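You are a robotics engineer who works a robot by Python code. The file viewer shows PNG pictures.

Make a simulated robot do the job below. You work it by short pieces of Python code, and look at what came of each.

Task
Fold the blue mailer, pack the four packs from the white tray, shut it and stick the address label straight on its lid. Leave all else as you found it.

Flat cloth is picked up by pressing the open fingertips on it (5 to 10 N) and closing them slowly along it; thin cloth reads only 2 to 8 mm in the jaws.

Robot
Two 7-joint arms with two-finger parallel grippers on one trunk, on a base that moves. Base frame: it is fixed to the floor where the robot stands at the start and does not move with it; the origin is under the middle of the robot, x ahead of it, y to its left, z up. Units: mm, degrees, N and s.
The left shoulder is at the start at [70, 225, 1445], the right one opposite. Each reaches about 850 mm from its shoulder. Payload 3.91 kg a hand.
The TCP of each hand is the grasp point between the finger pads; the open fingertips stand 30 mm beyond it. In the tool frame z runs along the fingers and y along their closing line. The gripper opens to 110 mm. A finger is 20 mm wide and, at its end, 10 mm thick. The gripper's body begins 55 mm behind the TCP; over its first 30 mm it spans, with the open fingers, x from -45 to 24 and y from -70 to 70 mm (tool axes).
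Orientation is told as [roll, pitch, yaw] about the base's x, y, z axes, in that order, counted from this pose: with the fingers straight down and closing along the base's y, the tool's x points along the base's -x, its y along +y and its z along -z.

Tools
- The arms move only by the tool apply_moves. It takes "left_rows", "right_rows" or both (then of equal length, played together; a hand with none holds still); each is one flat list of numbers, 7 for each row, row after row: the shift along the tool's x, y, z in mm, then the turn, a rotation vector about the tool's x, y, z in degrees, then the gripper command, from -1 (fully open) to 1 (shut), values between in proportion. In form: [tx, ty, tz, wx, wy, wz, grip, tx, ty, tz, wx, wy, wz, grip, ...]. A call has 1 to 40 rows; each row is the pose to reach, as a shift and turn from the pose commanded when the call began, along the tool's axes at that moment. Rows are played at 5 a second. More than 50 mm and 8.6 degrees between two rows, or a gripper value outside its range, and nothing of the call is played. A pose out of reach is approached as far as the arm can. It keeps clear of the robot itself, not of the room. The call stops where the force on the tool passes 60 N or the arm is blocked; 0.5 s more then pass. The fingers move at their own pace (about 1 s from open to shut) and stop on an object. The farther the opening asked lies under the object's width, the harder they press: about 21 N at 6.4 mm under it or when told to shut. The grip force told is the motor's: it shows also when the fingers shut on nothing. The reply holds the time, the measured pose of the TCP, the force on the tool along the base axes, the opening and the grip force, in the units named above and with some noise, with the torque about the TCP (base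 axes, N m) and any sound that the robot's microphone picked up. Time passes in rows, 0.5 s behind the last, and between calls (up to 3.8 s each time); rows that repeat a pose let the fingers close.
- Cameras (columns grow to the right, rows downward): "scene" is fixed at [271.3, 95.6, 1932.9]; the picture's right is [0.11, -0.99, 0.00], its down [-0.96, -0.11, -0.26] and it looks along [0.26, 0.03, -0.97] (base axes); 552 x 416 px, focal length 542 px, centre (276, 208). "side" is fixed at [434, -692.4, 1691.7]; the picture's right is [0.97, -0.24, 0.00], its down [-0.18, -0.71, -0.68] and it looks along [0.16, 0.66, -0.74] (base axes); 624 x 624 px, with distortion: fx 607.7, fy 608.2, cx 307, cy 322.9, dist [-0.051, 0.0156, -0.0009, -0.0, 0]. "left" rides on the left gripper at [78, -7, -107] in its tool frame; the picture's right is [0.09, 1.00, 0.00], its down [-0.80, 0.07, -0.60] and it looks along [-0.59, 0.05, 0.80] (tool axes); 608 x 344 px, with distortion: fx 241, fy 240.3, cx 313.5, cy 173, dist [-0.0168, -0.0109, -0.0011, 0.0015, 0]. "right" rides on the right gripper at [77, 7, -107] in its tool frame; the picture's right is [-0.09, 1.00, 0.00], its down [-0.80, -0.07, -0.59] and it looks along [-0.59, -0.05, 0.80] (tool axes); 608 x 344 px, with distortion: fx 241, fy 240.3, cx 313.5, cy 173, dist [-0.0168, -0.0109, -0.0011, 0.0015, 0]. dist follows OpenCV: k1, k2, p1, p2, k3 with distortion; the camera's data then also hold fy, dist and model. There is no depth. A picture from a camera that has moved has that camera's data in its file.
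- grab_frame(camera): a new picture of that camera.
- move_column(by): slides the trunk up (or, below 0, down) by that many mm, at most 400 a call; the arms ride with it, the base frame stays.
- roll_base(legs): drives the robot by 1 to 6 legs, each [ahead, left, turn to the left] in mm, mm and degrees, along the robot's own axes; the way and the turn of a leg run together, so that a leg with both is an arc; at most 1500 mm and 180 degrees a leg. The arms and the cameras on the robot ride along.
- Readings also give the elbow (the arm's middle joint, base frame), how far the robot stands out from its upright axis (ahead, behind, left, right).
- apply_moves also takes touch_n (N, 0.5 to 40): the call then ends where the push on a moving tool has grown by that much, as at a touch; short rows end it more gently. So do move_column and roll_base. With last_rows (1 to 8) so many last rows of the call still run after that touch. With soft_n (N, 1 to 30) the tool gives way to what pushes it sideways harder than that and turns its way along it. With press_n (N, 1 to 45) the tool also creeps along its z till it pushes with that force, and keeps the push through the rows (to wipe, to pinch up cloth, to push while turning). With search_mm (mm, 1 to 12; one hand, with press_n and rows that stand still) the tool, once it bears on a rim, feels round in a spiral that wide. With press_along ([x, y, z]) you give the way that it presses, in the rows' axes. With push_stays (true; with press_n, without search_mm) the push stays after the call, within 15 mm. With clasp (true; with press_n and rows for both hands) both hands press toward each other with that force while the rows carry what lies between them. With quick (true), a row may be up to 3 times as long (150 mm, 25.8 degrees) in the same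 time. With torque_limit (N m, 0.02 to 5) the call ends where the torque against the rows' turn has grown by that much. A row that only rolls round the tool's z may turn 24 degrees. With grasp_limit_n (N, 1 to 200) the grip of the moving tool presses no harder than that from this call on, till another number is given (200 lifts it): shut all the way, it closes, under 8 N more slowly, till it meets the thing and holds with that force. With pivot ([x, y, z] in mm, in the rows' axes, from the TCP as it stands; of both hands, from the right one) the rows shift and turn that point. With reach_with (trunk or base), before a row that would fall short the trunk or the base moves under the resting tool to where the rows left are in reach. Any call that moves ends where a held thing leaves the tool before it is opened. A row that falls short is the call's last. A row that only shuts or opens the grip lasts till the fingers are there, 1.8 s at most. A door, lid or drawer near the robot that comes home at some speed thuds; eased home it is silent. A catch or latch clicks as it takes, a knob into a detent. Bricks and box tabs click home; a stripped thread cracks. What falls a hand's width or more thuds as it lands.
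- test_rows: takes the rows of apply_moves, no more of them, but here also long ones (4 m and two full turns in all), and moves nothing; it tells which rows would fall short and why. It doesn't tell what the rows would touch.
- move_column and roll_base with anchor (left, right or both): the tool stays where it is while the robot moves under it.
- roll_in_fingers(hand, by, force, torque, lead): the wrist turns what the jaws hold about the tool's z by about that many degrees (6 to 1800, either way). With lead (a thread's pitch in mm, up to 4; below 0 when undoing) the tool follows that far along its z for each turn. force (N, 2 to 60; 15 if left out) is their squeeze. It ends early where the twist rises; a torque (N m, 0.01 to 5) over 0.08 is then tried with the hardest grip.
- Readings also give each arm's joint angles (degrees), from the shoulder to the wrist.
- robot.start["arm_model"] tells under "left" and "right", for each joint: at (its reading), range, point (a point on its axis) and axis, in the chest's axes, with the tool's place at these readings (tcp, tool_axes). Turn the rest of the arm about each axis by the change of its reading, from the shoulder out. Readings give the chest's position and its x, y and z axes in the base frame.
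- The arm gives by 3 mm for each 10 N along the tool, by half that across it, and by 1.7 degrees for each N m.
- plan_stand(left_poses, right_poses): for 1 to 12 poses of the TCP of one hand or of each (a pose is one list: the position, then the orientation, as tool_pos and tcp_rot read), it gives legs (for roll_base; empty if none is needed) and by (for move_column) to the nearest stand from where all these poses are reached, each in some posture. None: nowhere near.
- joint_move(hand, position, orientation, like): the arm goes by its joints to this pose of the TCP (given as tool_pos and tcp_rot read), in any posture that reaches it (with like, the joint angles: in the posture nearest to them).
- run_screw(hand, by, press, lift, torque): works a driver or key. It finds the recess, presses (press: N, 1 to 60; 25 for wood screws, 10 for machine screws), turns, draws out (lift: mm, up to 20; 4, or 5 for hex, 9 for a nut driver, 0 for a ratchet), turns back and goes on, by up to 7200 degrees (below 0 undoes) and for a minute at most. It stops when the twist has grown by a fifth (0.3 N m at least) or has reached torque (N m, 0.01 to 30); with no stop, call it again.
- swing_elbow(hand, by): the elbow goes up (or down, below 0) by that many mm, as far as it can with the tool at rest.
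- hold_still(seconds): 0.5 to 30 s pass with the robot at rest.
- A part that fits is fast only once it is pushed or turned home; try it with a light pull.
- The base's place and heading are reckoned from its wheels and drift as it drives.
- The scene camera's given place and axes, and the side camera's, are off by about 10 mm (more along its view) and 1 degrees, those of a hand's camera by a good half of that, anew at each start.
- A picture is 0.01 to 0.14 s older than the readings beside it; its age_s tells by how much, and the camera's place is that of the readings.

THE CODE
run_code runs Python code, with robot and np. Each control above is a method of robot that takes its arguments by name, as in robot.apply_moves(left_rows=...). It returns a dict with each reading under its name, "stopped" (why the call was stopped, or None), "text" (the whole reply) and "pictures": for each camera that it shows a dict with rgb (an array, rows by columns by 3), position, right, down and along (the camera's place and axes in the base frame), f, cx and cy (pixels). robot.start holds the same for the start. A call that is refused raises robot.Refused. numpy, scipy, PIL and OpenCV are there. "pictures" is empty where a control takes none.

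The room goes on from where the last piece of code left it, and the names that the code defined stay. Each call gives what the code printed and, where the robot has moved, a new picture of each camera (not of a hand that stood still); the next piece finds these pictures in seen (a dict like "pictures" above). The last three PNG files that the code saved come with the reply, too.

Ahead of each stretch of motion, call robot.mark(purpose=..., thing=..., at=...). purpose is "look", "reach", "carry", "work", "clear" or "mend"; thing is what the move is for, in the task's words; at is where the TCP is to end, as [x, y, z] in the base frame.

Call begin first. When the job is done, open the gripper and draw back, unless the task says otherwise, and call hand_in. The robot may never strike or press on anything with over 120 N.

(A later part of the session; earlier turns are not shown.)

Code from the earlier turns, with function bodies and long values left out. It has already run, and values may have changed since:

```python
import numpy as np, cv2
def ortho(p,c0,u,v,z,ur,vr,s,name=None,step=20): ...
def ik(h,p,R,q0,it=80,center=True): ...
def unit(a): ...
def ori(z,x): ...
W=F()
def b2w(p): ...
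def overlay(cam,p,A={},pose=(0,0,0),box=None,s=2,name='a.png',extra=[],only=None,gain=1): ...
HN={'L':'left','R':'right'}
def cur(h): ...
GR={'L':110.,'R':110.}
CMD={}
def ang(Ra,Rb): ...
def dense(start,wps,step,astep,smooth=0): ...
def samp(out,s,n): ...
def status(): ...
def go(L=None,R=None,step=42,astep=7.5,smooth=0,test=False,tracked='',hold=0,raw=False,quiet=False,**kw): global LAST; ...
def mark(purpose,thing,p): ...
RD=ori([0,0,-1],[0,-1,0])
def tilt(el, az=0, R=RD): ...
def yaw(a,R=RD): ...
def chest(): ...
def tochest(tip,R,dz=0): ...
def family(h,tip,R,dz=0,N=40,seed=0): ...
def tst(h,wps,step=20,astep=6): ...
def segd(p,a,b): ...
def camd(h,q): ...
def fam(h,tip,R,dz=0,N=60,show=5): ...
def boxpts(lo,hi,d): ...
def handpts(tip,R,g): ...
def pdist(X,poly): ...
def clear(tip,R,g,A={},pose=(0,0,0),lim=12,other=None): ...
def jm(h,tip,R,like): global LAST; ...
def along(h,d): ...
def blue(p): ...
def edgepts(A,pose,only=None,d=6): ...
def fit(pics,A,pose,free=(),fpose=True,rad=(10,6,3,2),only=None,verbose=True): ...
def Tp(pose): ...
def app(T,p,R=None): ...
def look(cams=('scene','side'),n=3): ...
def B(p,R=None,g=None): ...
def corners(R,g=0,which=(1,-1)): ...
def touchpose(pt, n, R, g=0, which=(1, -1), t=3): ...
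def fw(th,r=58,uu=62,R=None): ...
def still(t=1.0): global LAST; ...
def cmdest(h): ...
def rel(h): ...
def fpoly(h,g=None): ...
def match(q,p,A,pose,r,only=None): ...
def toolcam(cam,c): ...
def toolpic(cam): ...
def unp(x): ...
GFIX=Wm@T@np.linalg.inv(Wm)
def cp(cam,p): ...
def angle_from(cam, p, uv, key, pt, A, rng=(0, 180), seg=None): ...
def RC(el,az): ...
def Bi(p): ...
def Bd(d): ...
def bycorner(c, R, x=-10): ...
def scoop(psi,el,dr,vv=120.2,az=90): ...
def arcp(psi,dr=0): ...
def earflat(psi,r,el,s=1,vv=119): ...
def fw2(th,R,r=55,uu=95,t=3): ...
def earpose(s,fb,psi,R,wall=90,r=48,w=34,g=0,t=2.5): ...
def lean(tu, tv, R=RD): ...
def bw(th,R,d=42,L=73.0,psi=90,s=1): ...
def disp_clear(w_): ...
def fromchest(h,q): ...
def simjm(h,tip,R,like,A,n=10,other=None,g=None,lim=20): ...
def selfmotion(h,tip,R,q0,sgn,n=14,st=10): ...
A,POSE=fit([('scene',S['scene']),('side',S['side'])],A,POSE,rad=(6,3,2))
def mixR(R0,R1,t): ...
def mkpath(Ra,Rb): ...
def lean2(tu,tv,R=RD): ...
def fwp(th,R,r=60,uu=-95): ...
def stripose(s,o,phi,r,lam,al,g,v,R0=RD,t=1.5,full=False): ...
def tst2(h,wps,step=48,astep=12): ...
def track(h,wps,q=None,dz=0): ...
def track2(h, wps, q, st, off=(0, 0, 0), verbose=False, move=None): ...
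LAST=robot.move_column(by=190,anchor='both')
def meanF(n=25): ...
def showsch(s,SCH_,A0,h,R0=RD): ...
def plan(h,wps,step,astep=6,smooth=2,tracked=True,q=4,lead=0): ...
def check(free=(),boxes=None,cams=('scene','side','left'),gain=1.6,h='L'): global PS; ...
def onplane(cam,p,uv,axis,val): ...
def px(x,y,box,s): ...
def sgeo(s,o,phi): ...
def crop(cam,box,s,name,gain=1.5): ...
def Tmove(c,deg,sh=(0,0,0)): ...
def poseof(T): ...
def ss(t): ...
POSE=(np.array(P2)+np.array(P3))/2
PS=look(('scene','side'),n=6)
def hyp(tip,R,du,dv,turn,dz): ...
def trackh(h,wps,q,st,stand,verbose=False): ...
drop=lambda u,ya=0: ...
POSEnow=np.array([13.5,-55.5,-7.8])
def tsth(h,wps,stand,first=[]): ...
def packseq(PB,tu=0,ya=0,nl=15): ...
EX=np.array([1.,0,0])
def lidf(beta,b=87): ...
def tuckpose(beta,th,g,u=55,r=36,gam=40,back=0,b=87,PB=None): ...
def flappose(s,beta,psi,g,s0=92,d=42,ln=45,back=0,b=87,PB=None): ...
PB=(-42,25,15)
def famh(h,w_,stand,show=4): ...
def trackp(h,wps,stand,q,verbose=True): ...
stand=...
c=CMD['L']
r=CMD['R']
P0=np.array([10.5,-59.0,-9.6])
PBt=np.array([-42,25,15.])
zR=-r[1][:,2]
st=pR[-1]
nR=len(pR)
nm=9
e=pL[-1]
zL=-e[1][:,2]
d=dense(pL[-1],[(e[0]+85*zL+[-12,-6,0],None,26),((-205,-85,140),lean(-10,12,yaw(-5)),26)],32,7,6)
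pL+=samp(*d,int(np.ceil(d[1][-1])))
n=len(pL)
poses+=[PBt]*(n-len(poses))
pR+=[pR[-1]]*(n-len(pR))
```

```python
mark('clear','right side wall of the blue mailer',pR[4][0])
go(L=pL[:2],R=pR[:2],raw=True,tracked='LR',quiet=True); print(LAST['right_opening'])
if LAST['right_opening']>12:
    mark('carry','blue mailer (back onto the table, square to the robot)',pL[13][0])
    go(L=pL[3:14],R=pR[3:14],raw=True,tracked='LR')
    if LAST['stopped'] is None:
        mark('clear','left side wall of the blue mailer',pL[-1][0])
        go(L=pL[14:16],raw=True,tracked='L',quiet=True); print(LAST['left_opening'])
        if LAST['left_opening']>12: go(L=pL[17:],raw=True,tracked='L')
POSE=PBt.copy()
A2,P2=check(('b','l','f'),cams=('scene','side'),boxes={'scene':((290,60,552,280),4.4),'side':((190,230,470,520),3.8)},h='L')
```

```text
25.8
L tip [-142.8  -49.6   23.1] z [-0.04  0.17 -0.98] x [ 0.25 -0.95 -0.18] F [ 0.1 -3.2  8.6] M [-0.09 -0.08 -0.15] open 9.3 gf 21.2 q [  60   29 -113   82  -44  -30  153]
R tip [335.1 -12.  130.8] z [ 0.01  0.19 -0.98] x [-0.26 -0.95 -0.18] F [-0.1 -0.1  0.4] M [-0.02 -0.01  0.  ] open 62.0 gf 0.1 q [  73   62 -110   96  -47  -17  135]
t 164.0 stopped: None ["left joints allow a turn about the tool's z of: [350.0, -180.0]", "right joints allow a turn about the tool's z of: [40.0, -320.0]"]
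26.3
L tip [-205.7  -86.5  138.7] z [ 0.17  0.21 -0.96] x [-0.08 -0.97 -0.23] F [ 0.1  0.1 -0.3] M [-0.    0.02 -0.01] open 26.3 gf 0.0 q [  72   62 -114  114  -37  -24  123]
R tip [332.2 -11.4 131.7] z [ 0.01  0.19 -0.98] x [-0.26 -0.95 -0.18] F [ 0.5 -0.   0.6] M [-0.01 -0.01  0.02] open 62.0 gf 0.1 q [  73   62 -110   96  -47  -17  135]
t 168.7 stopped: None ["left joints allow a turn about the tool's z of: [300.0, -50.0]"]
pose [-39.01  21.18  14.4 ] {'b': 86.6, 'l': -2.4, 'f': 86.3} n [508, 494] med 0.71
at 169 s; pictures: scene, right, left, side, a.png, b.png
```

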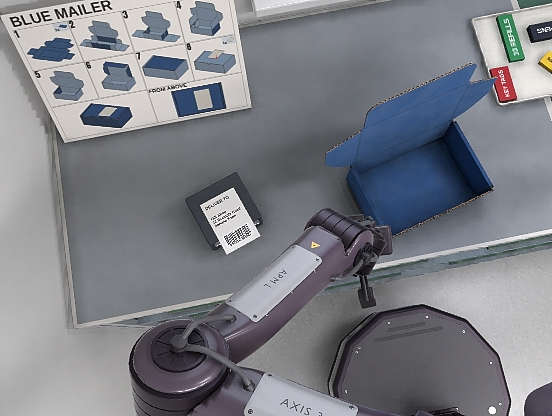

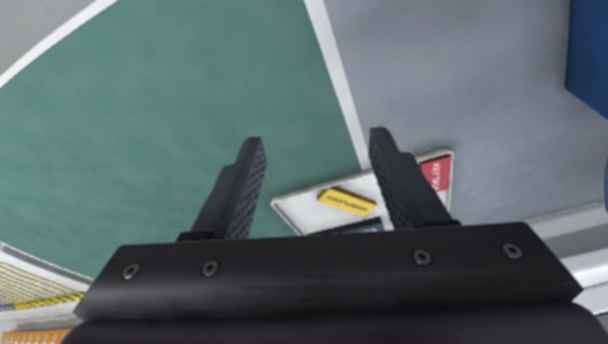

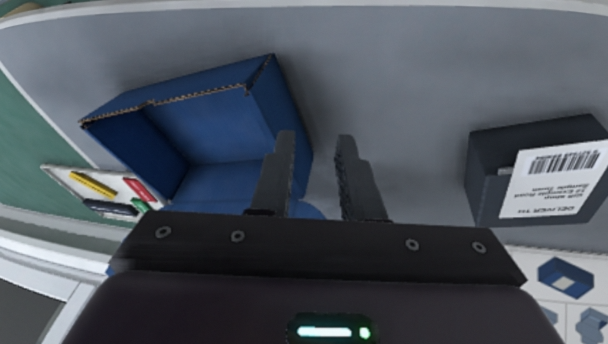

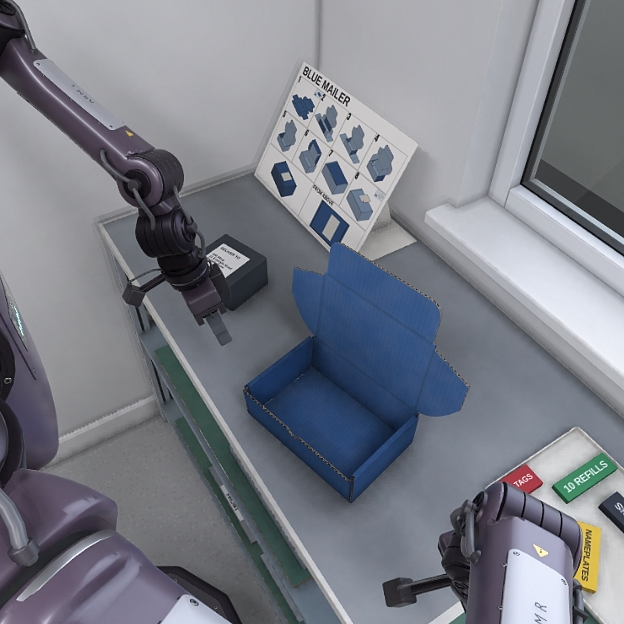

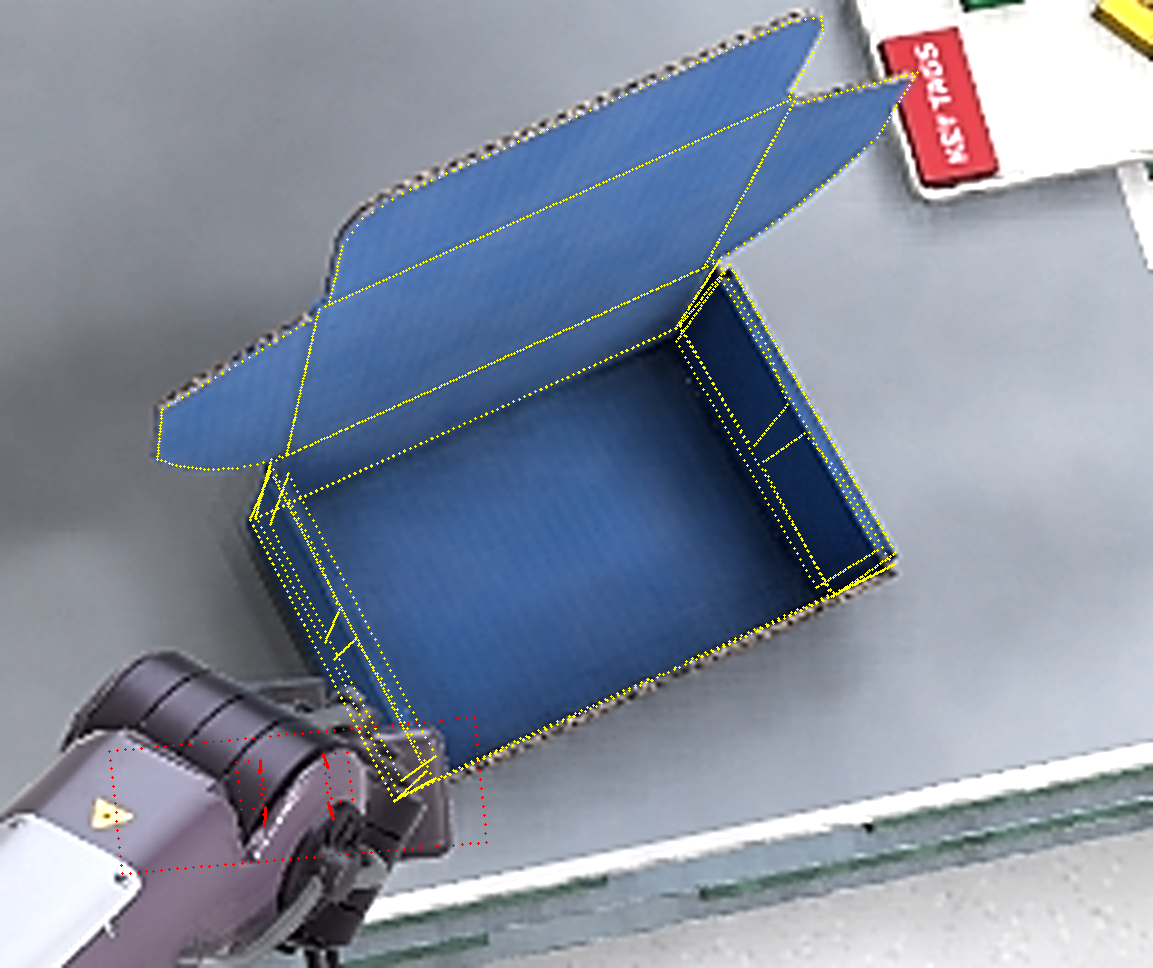

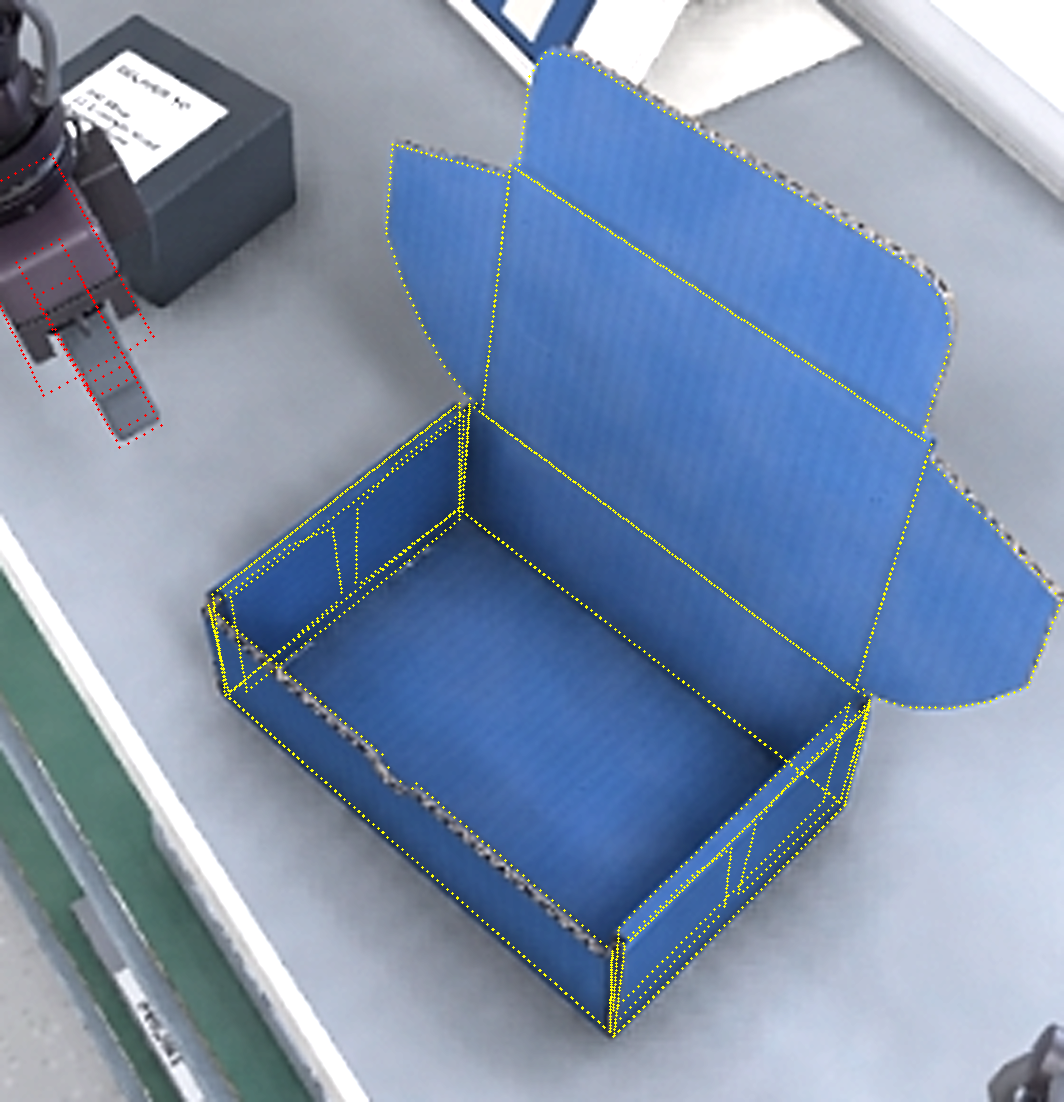

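```python
A.update(A2); POSE=np.array(P2); PS0=dict(PS)
_,PL0=fit([('left',PS['left'])],A,POSE,rad=(6,4,3,2))
W0=(W.o.copy(),W.R.copy(),GFIX.copy())
mark('reach','packs in the white tray (base and trunk into reach)',(281,99,132))
LAST=robot.roll_base(legs=[[29,-84,15]]); status(); print(b2w([*LAST['robot x, y, heading'][:2],800]),LAST['robot x, y, heading'])
if LAST['stopped'] is None:
    LAST=robot.move_column(by=-220,anchor='both'); status()
PS=look(('scene','side','left','right'),n=4)
_,PL1=fit([('left',PS['left'])],A,POSE,rad=(10,6,4,3,2))
overlay('left',PS['left'],A,POSE,box=(0,0,608,260),s=2,name='a.png',gain=1.3); crop('right',(100,40,560,260),2.8,'b.png',1.0);
overlay('side',PS['side'],A,POSE,box=(100,200,624,624),s=2.2,name='c.png',extra=fpoly('L')+fpoly('R'));
```

```text
pose [-40.6   16.28  14.1 ] {} n [447] med 0.65
L tip [-219.9 -114.7  140.1] z [ 0.11  0.25 -0.96] x [ 0.18 -0.96 -0.23] F [0.8 0.3 0. ] M [ 0.02 -0.02  0.01] open 26.3 gf 0.1 q [  72   62 -114  114  -38  -24  123]
R tip [282.1  96.4 131.2] z [-0.04  0.18 -0.98] x [-0.01 -0.98 -0.18] F [-0.4 -0.2 -0.5] M [-0.04  0.02 -0.05] open 62.0 gf 0.0 q [  73   62 -110   96  -47  -17  135]
t 170.6 stopped: None []
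[  84.74 -437.69   -2.33] [203.9, -403.4, 31.5]
L tip [-220.5 -114.3  140.7] z [ 0.11  0.25 -0.96] x [ 0.18 -0.96 -0.23] F [-0.6 -0.2 -0.2] M [-0.   -0.01  0.03] open 26.3 gf 0.1 q [ 98  72 -96 135 -74  -4 146]
R tip [281.4  95.  131.8] z [-0.04  0.18 -0.98] x [-0.01 -0.98 -0.18] F [-0.5 -0.7 -0.7] M [ 0.02 -0.02 -0.03] open 62.0 gf 0.3 q [ 96  72 -95 113 -82  -6 146]
t 174.2 stopped: None []
pose [-42.09  15.54  14.45] {} n [464] med 0.84
at 174 s; pictures: scene, right, left, side, a.png, b.png, c.png
```

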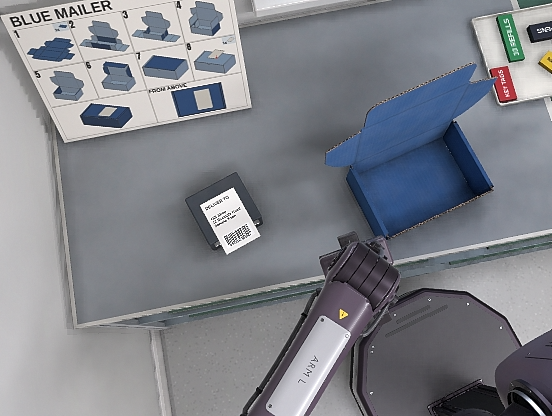

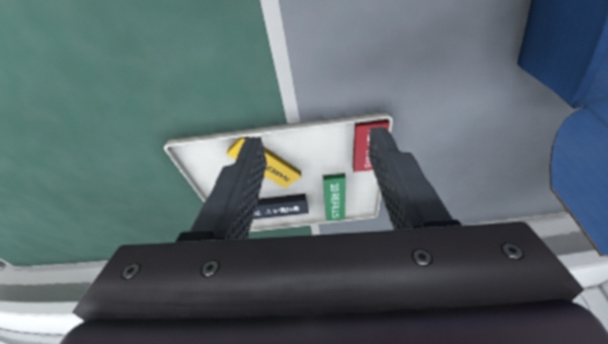

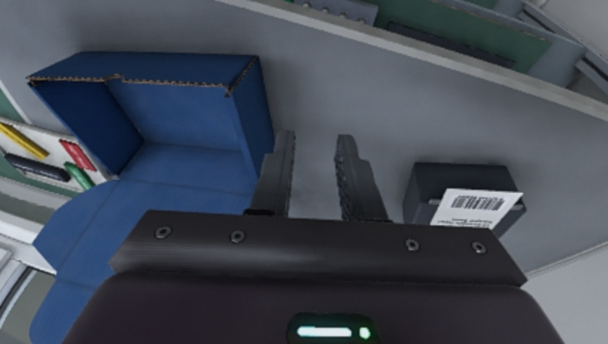

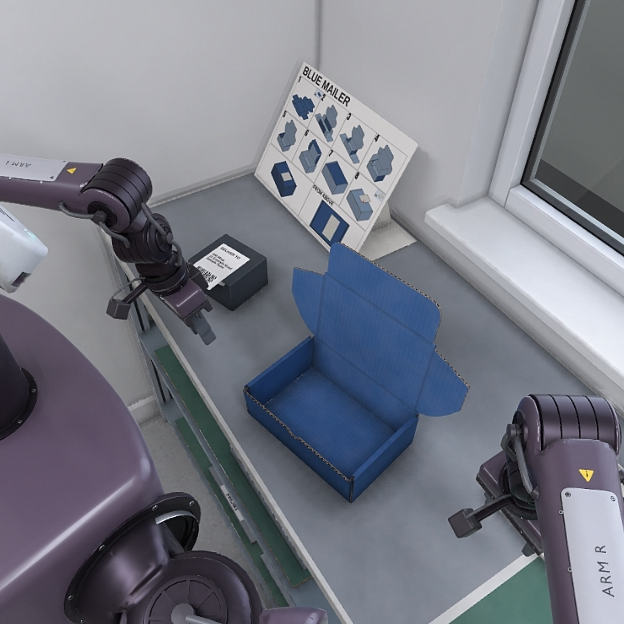

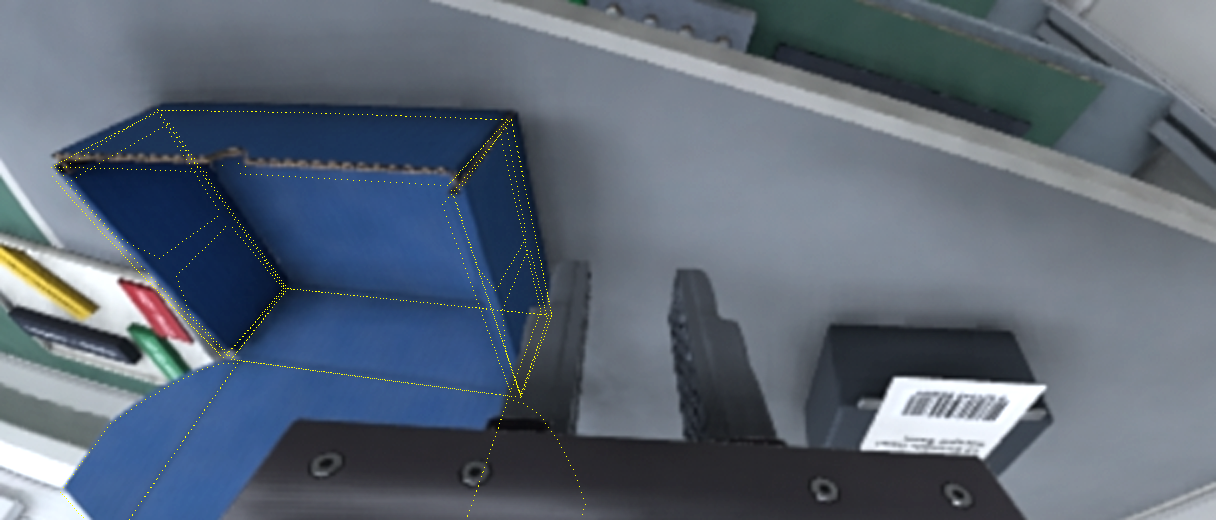

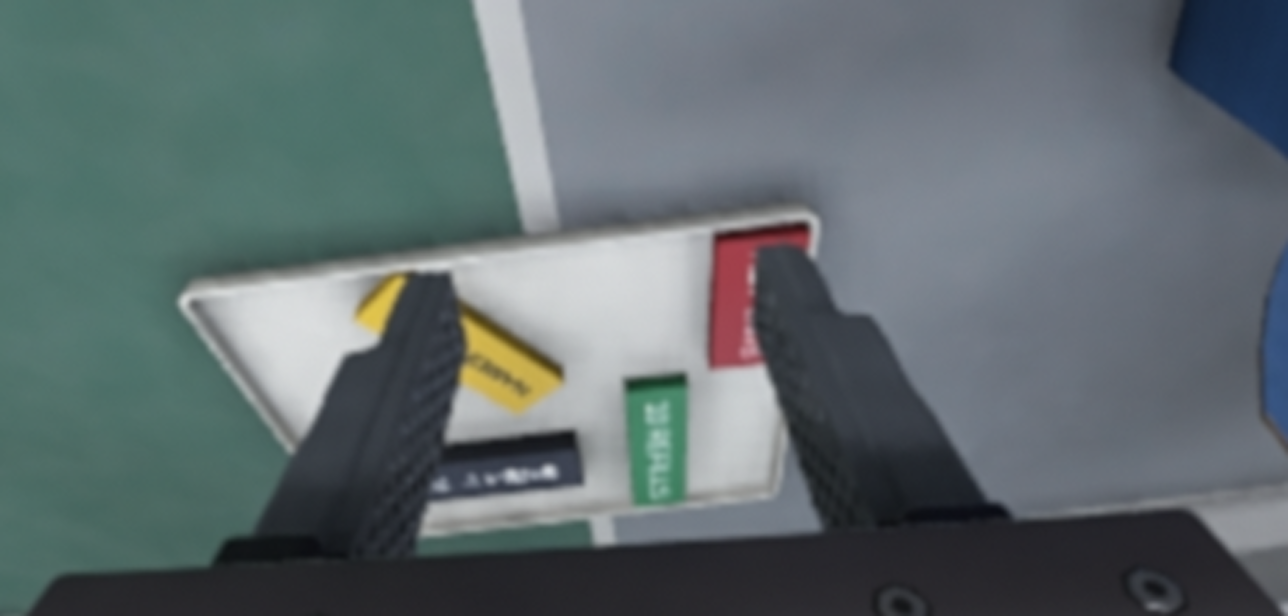

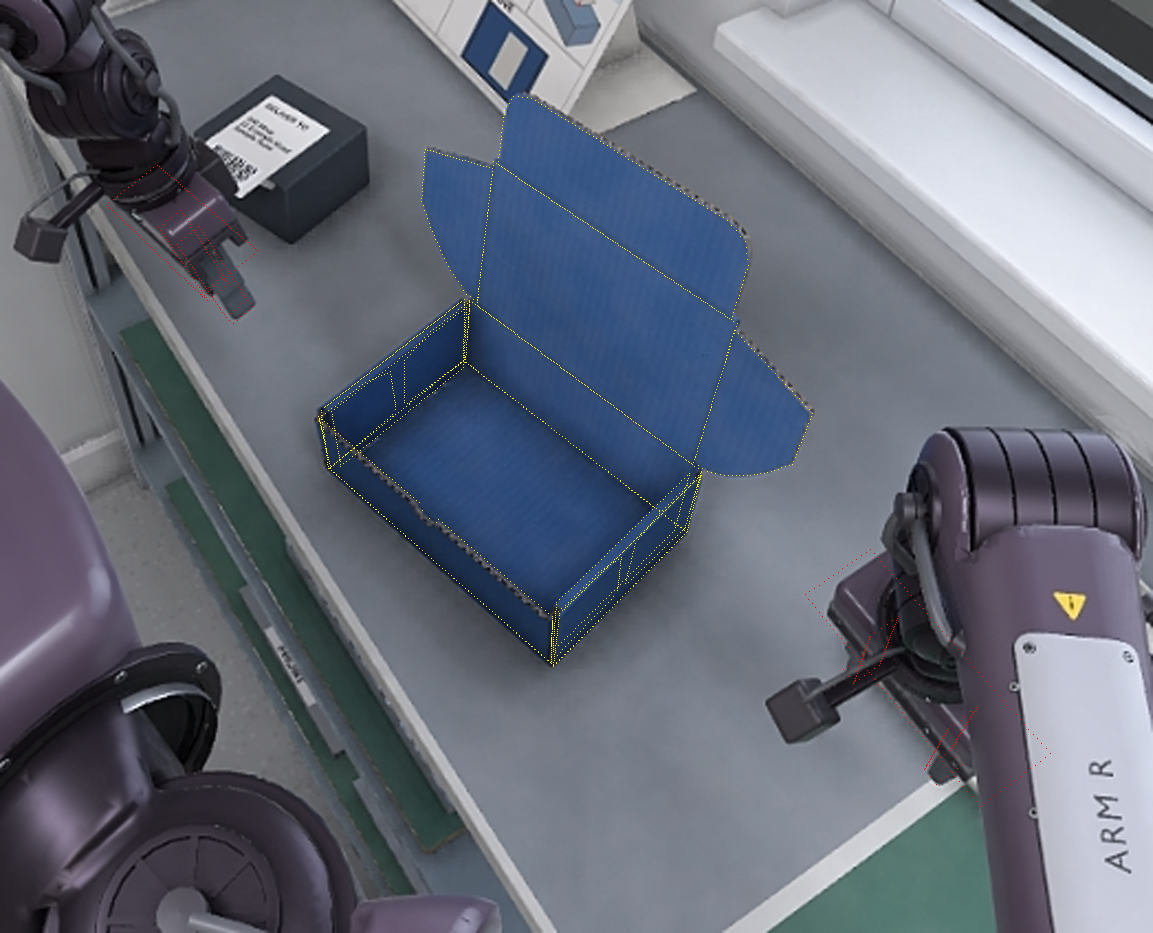

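```python
POSE=np.array([-41,18.5,14.5])
ortho(cp('right',PS['right']),W.o,W.R[:,0],W.R[:,1],W.o[2]+18,(160,520),(130,420),3.2,'a.png')
ortho(cp('left',PS['left']),W.o,W.R[:,0],W.R[:,1],W.o[2]+18,(160,520),(130,420),3.2,'b.png')
crop('right',(290,105,410,235),8.5,'c.png',1.0);
```

```text
at 174 s; pictures: a.png, b.png, c.png
```

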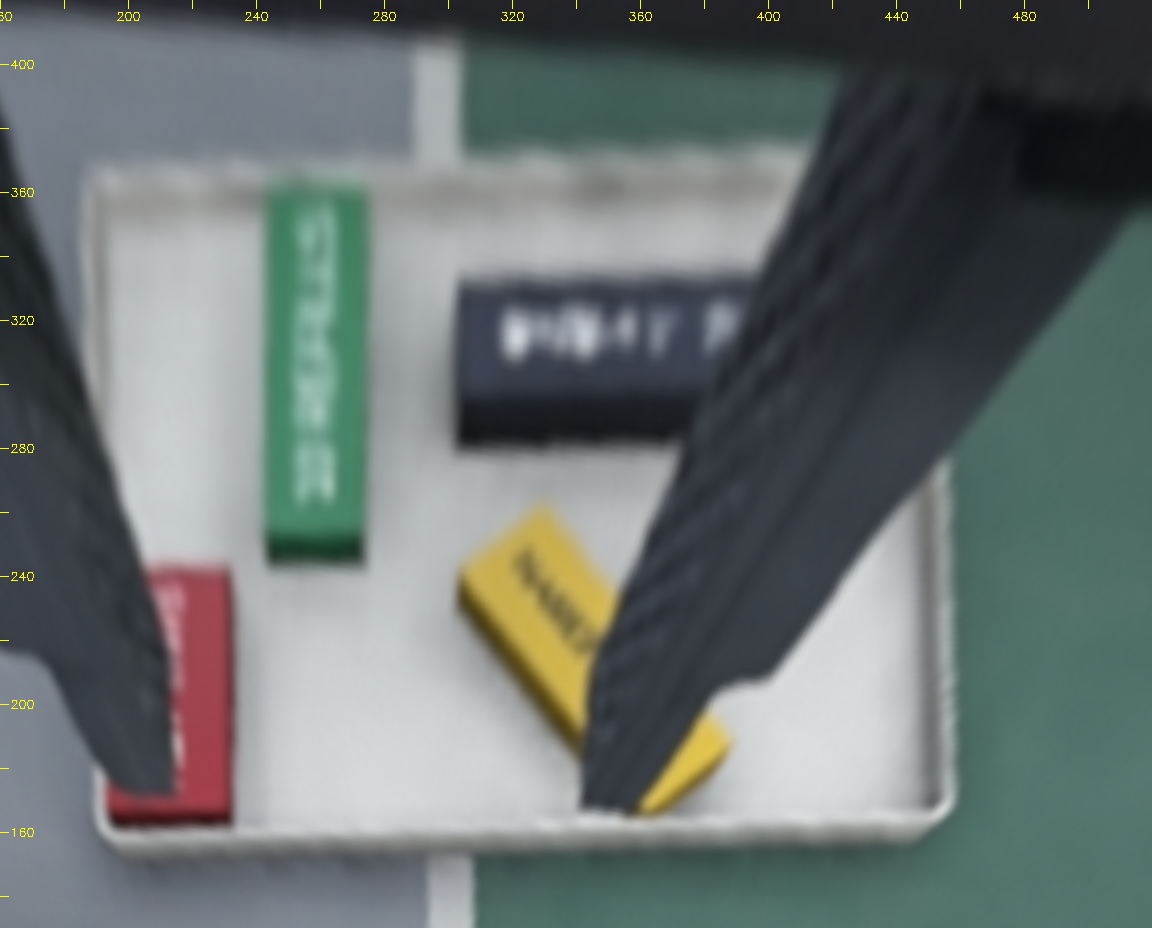

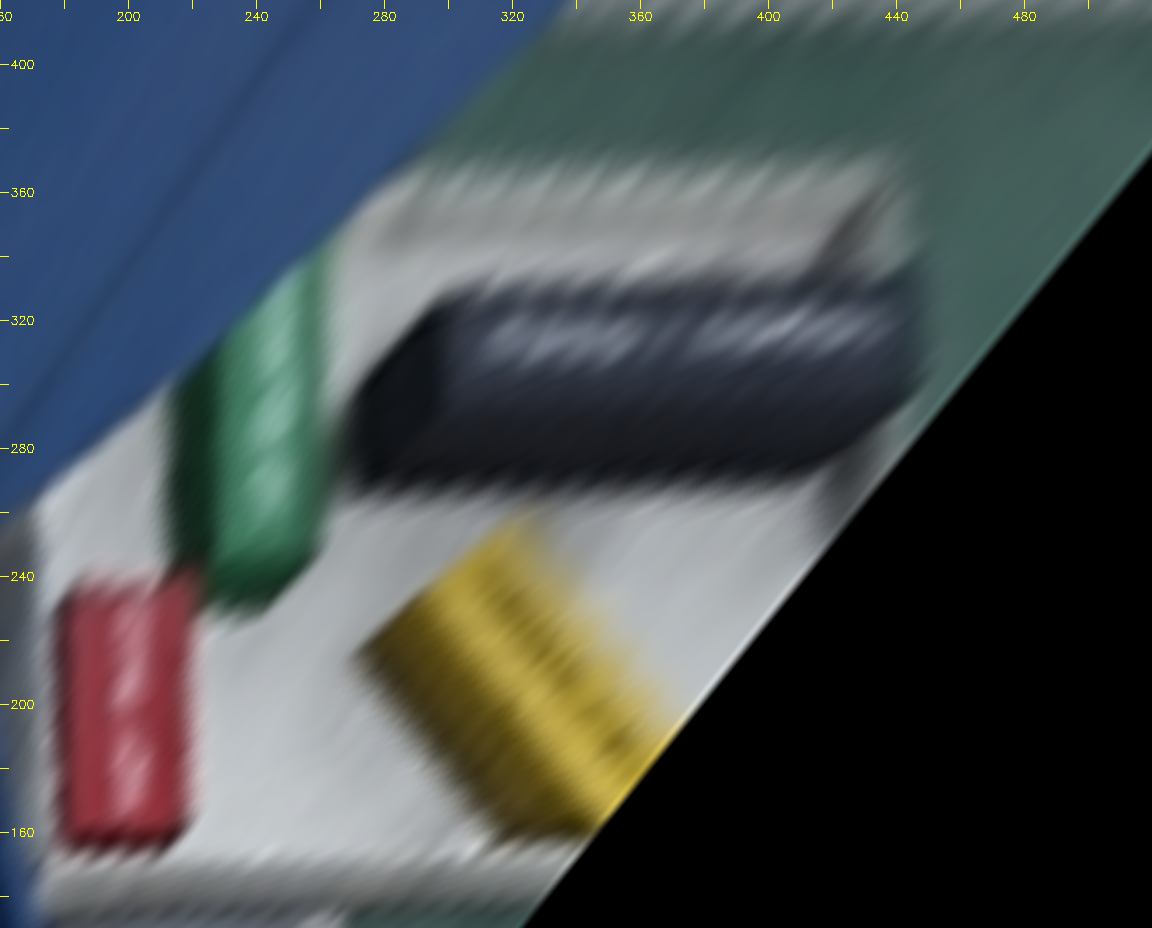

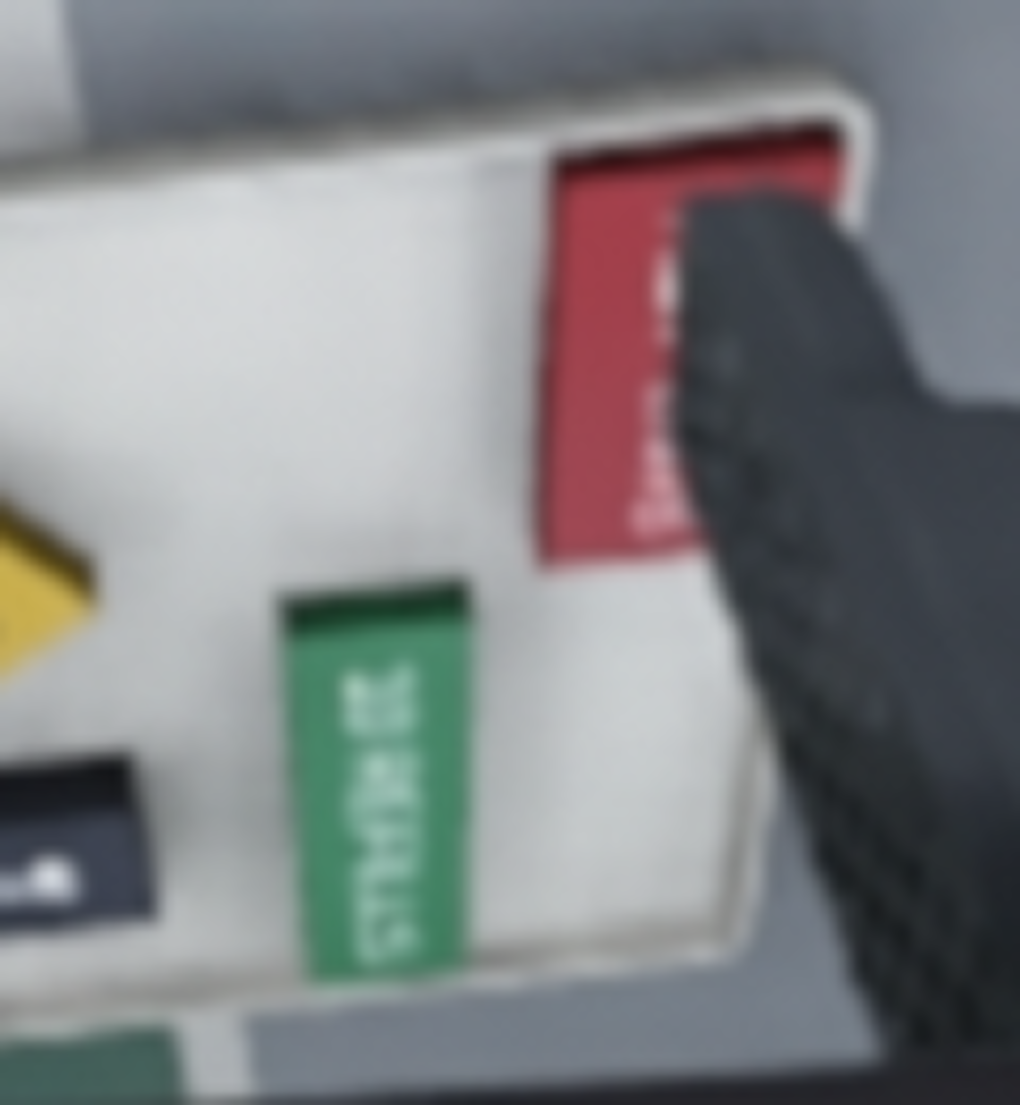

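```python
for n,w_ in (('green10',((259,305,4),lean(0,10),52)),('green5',((259,305,4),lean(0,5),52)),('navy0',((373,315,4),yaw(91),56)),('navy4',((373,315,4),lean(0,4,yaw(91)),56)),('navy8',((373,315,4),lean(0,8,yaw(91)),56)),('yellow',((346,215,4),yaw(38),56)),('red',((213,205,10),RD,56))):
    print(n,tst2('R',[(np.array(w_[0],float),w_[1],w_[2])])[:200])
Rg=lean(0,7,yaw(0.5))
pg=[((268,230,105),lean(0,9),56),((259,299,48),Rg,52)]
ps=go(R=pg,step=38,smooth=6,test=True)
mark('reach','green pack (10 refills)',(259,305,4))
go(R=pg,step=38,smooth=6)
PS.update(look(('right',),n=5)); ortho(cp('right',PS['right']),W.o,W.R[:,0],W.R[:,1],W.o[2]+11,(160,470),(150,400),3.6,'a.png'); crop('right',(130,0,560,240),2.8,'b.png',1.0);
```

```text
green10 every row is in reach
green5 every row is in reach
navy0 right hand would fall short: row 1 (row 1: joint 3 at its end (1 is at the shoulder); short by 28.0 mm and 9.0 degrees; another posture of the arm reaches the last pose; with reach_with the robot look
navy4 right hand would fall short: row 1 (row 1: joint 3 at its end (1 is at the shoulder); short by 9.0 mm and 3.0 degrees; another posture of the arm reaches the last pose; with reach_with the robot looks
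navy8 every row is in reach
yellow every row is in reach
red every row is in reach
rows 7 every row is in reach
L tip [-220.8 -114.5  140.3] z [ 0.11  0.25 -0.96] x [ 0.18 -0.96 -0.23] F [-0.4  0.1  0. ] M [-0.01  0.01  0.01] open 26.3 gf 0.1 q [ 98  72 -96 135 -74  -4 146]
R tip [259.5 299.3  48.9] z [-0.    0.12 -0.99] x [ 0.01 -0.99 -0.12] F [-1.2  0.2  0.1] M [-0.02 -0.01  0.02] open 52.2 gf 0.1 q [  89   28 -112   37  -69   14  118]
t 177.1 stopped: None ["right joints allow a turn about the tool's z of: [70.0, -310.0]"]
at 177 s; pictures: scene, right, side, a.png, b.png
```

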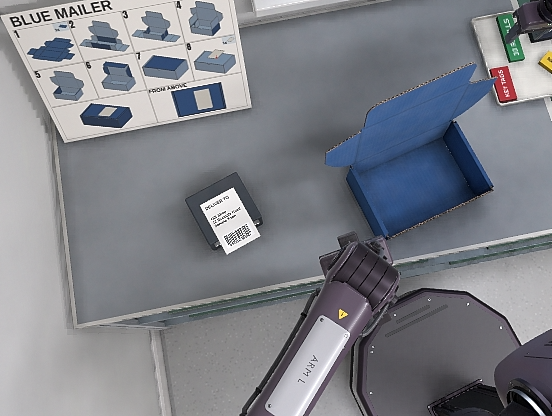

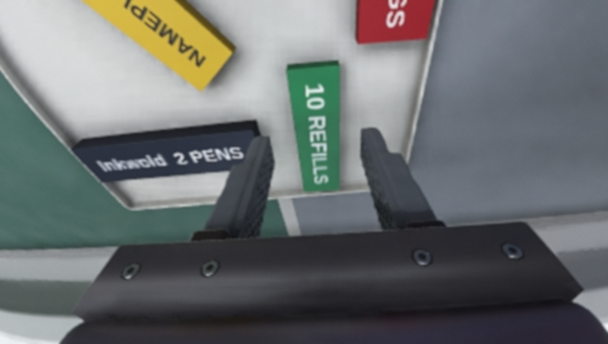

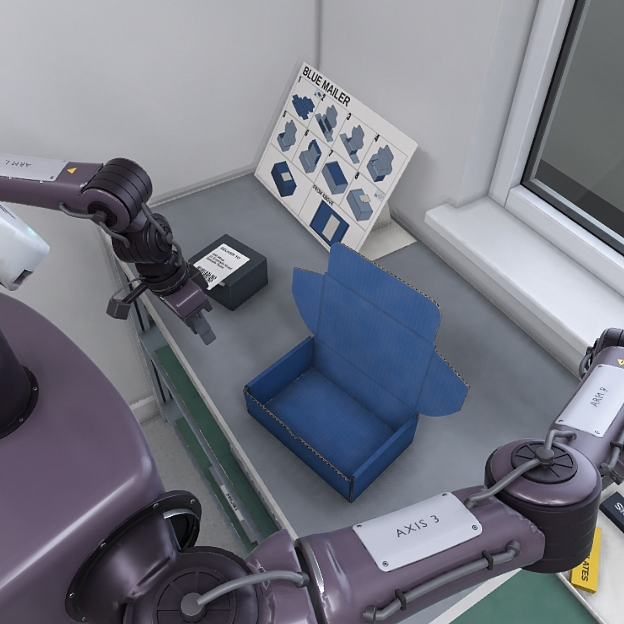

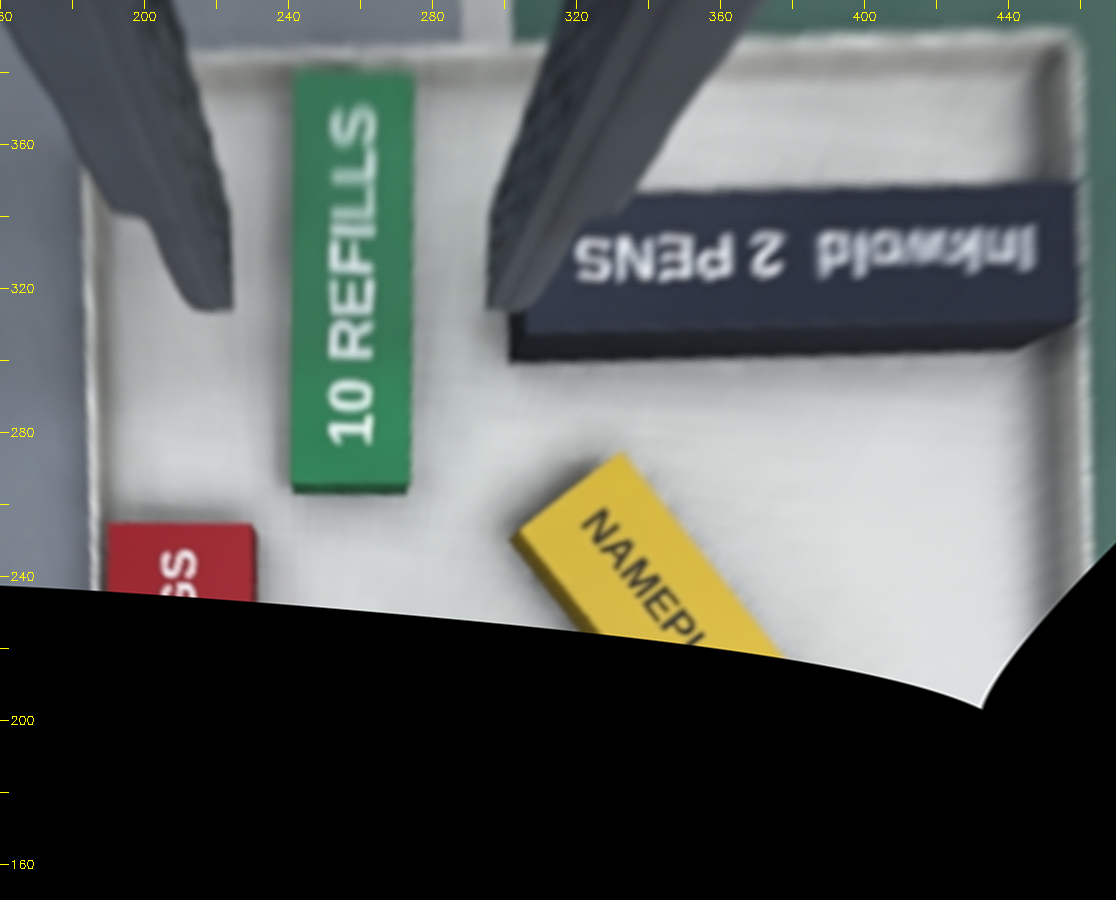

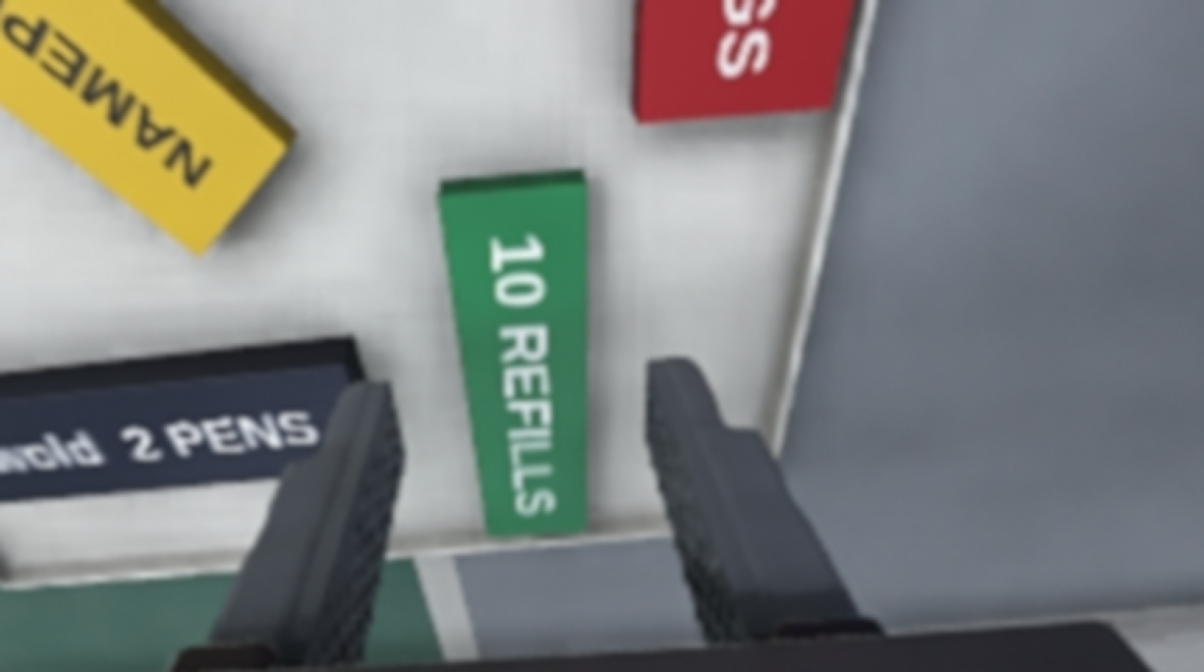

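```python
C2=b2w(cp('right',PS['right'])['position'])
C1=np.array([281.4,95,131.8])-30*np.array([-0.04,0.18,-0.98])+lean(2.3,10.4,yaw(0))@np.array([77,7,-107.]); print(C1,C2)
def tri2(a,b):
    o=[C1,C2]; d=[unit(np.r_[a,18]-C1),unit(np.r_[b,11]-C2)]; M=sum(np.eye(3)-np.outer(x,x) for x in d); X=np.linalg.solve(M,sum((np.eye(3)-np.outer(x,x))@p for x,p in zip(d,o))); return np.round(X,1),round(float(np.linalg.norm(np.cross(X-C2,d[1]))),1)
for n,a,b in (('green TFL',(243,253),(241.5,265.5)),('green TFR',(274,253.5),(274,265.5)),('green BFL',(243,244),(241.5,263)),('green far',(243,363),(241.5,380)),('red TBR',(232,242.5),(229.5,254.5)),('yel TL',(303,241),(304,252.5)),('yel BL',(303,232),(301.5,250.5)),('yel far',(330,262),(332.5,275)),('navy TFL',(303.5,296),(306,307)),('navy BFL',(302.5,280.5),(301.5,299)),('rim far',(296,370),(295,385))):
    print(n,tri2(a,b))
```

```text
[279.9   -5.49 252.73] [254.28 210.53 164.85]
green TFL (array([240.9, 267.8,   4.6]), 0.0)
green TFR (array([274.2, 267.2,   5.7]), 0.5)
green BFL (array([239.8, 268.4,  -4.9]), 0.4)
green far (array([240.2, 393.7,  -1.5]), 0.3)
red TBR (array([229. , 256.2,   5.1]), 0.4)
yel TL (array([304.8, 253.5,   6.5]), 0.7)
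yel BL (array([305.5, 254.2,  -3.6]), 0.4)
yel far (array([333.5, 276.2,   6.5]), 1.2)
navy TFL (array([305.2, 306.8,  10.3]), 1.0)
navy BFL (array([305.1, 306.7,  -3.1]), 0.7)
rim far (array([297.1, 394. ,   3. ]), 0.0)
at 177 s; pictures: none, as the robot has not moved
```

```python
go(R=[((259,312,22),Rg,52),((259,315,9),Rg,52)],step=22,tracked='R',quiet=True)
go(R=[(np.array([259,315.5,w]),Rg,52) for w in (6,3.5,1,-1.5,-4)],raw=True,tracked='R',touch_n=2.5)
wf=cur('R')[0][2]; print('contact tip w',wf)
```

```text
L tip [-220.8 -114.8  140.2] z [ 0.11  0.25 -0.96] x [ 0.18 -0.96 -0.23] F [-0.6  0.1  0.8] M [ 0.01 -0.01 -0.01] open 26.3 gf 0.0 q [ 98  72 -96 135 -74  -4 146]
R tip [259.3 314.7   3.2] z [-0.    0.12 -0.99] x [ 0.01 -0.99 -0.12] F [ 0.8 -0.6  0.6] M [-0.   -0.04 -0.02] open 52.2 gf 0.1 q [  81   15 -129   14  -60   33  119]
t 180.1 stopped: stopped in row 5 (right hand): the force on the tool changed by as much as was asked; the commanded pose now lies on the row's line, as far along as the tool got ["right joints allow a turn about the tool's z of: [50.0, -310.0]", "stopped in row 5 (right hand): the force on the tool changed by as much as was asked; the commanded pose now lies on the row's line, as far along as the tool got"]
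contact tip w 3.1900054560616056
at 180 s; pictures: scene, right, side
```

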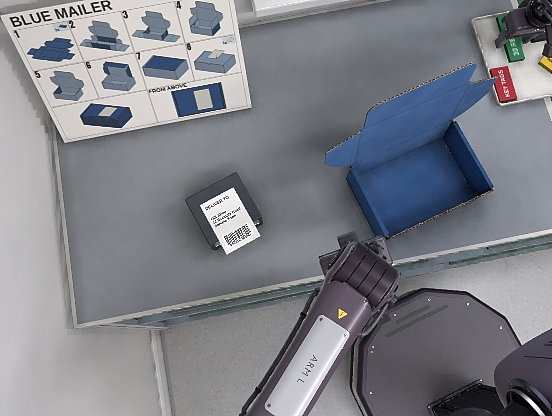

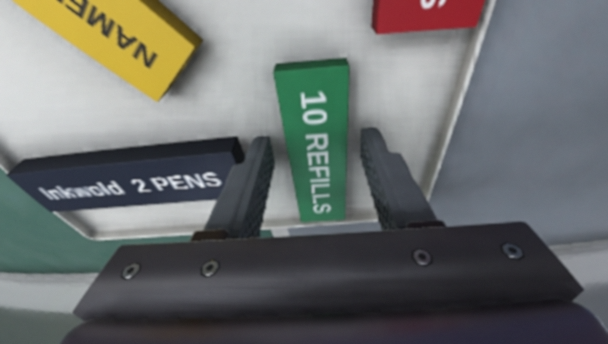

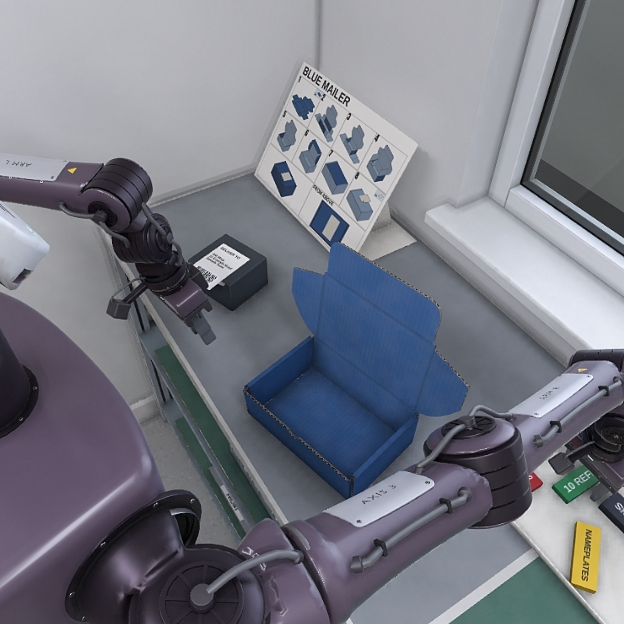

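```python
def carrychk(ps,h='R',lim=22,held=None):
    o='L' if h=='R' else 'R'
    for p in ps[h]: print(np.round(p[0]),round(p[2]),clear(*p,A,POSE,lim=lim,other=(*cur(o),GR[o])))
p0=cur('R')[0]+[0,0,0.8]
go(R=[(p0,cur('R')[1],28)],raw=True,hold=1)
Rb_=lean(0,7)
cg=[(p0+[0,-5,30],None,28),((256,230,62),lean(0,9,yaw(3)),28),((235,115,92),lean(0,10,yaw(8)),28),((150,45,106),lean(0,10,yaw(13)),28),B((72,-10,104),Rb_,28),B((70,-4,55),Rb_,28),B((70,-1,12),Rb_,28)]
ps=go(R=cg,step=40,smooth=7,test=True,tracked='R'); carrychk(ps)
```

```text
L tip [-220.7 -114.6  140.5] z [ 0.11  0.25 -0.96] x [ 0.18 -0.96 -0.23] F [0.5 0.3 0.9] M [-0.01 -0.01  0.01] open 26.3 gf 0.1 q [ 98  72 -96 135 -74  -4 146]
R tip [259.4 315.1   4.3] z [-0.    0.12 -0.99] x [ 0.01 -0.99 -0.12] F [-0.7  0.3  0.5] M [-0.02 -0.    0.01] open 33.1 gf 16.5 q [  82   16 -130   16  -59   34  121]
t 181.3 stopped: None ["right joints allow a turn about the tool's z of: [50.0, -310.0]"]
rows 14 every row is in reach
[259. 299.  38.] 28 {'hands': 495.0}
[257. 262.  51.] 28 {'hands': 472.0}
[255. 225.  63.] 28 {'hands': 449.0}
[248. 188.  73.] 28 {'hands': 420.0}
[241. 150.  83.] 28 {'hands': 393.0}
[232. 114.  92.] 28 {'hands': 367.0}
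[202.  88.  97.] 28 {'hands': 330.0}
[172.  63. 102.] 28 {'hands': 293.0}
[139.  43. 106.] 28 {'hands': 256.0}
[100.  37. 105.] 28 {'hands': 220.0}
[ 61.  31. 104.] 28 {'hands': 184.0}
[30. 28. 91.] 28 {'fm-rR': 20.8, 'fm-iR': 20.8, 'hands': 157.0}
[28. 32. 51.] 28 {'fm-efR': 18.3, 'fm-ebR': 21.1, 'fm-oR': 20.4, 'fm-rR': 13.4, 'fm-iR': 13.4, 'hands': 161.0}
[27. 35. 12.] 28 {'fp-base': 10.8, 'fp-table': 12.8, 'fm-base': 10.8, 'fm-efR': 18.0, 'fm-ebR': 18.0, 'fm-oR': 20.5, 'fm-rR': 13.5, 'fm-iR': 13.5, 'fm-table': 12.8, 'body-efR': 18.1, 'body-oR': 14.5, 'body-rR': 14.4, 'body-iR': 14.5, 'hands': 174.0}
at 181 s; pictures: scene, right, side
```

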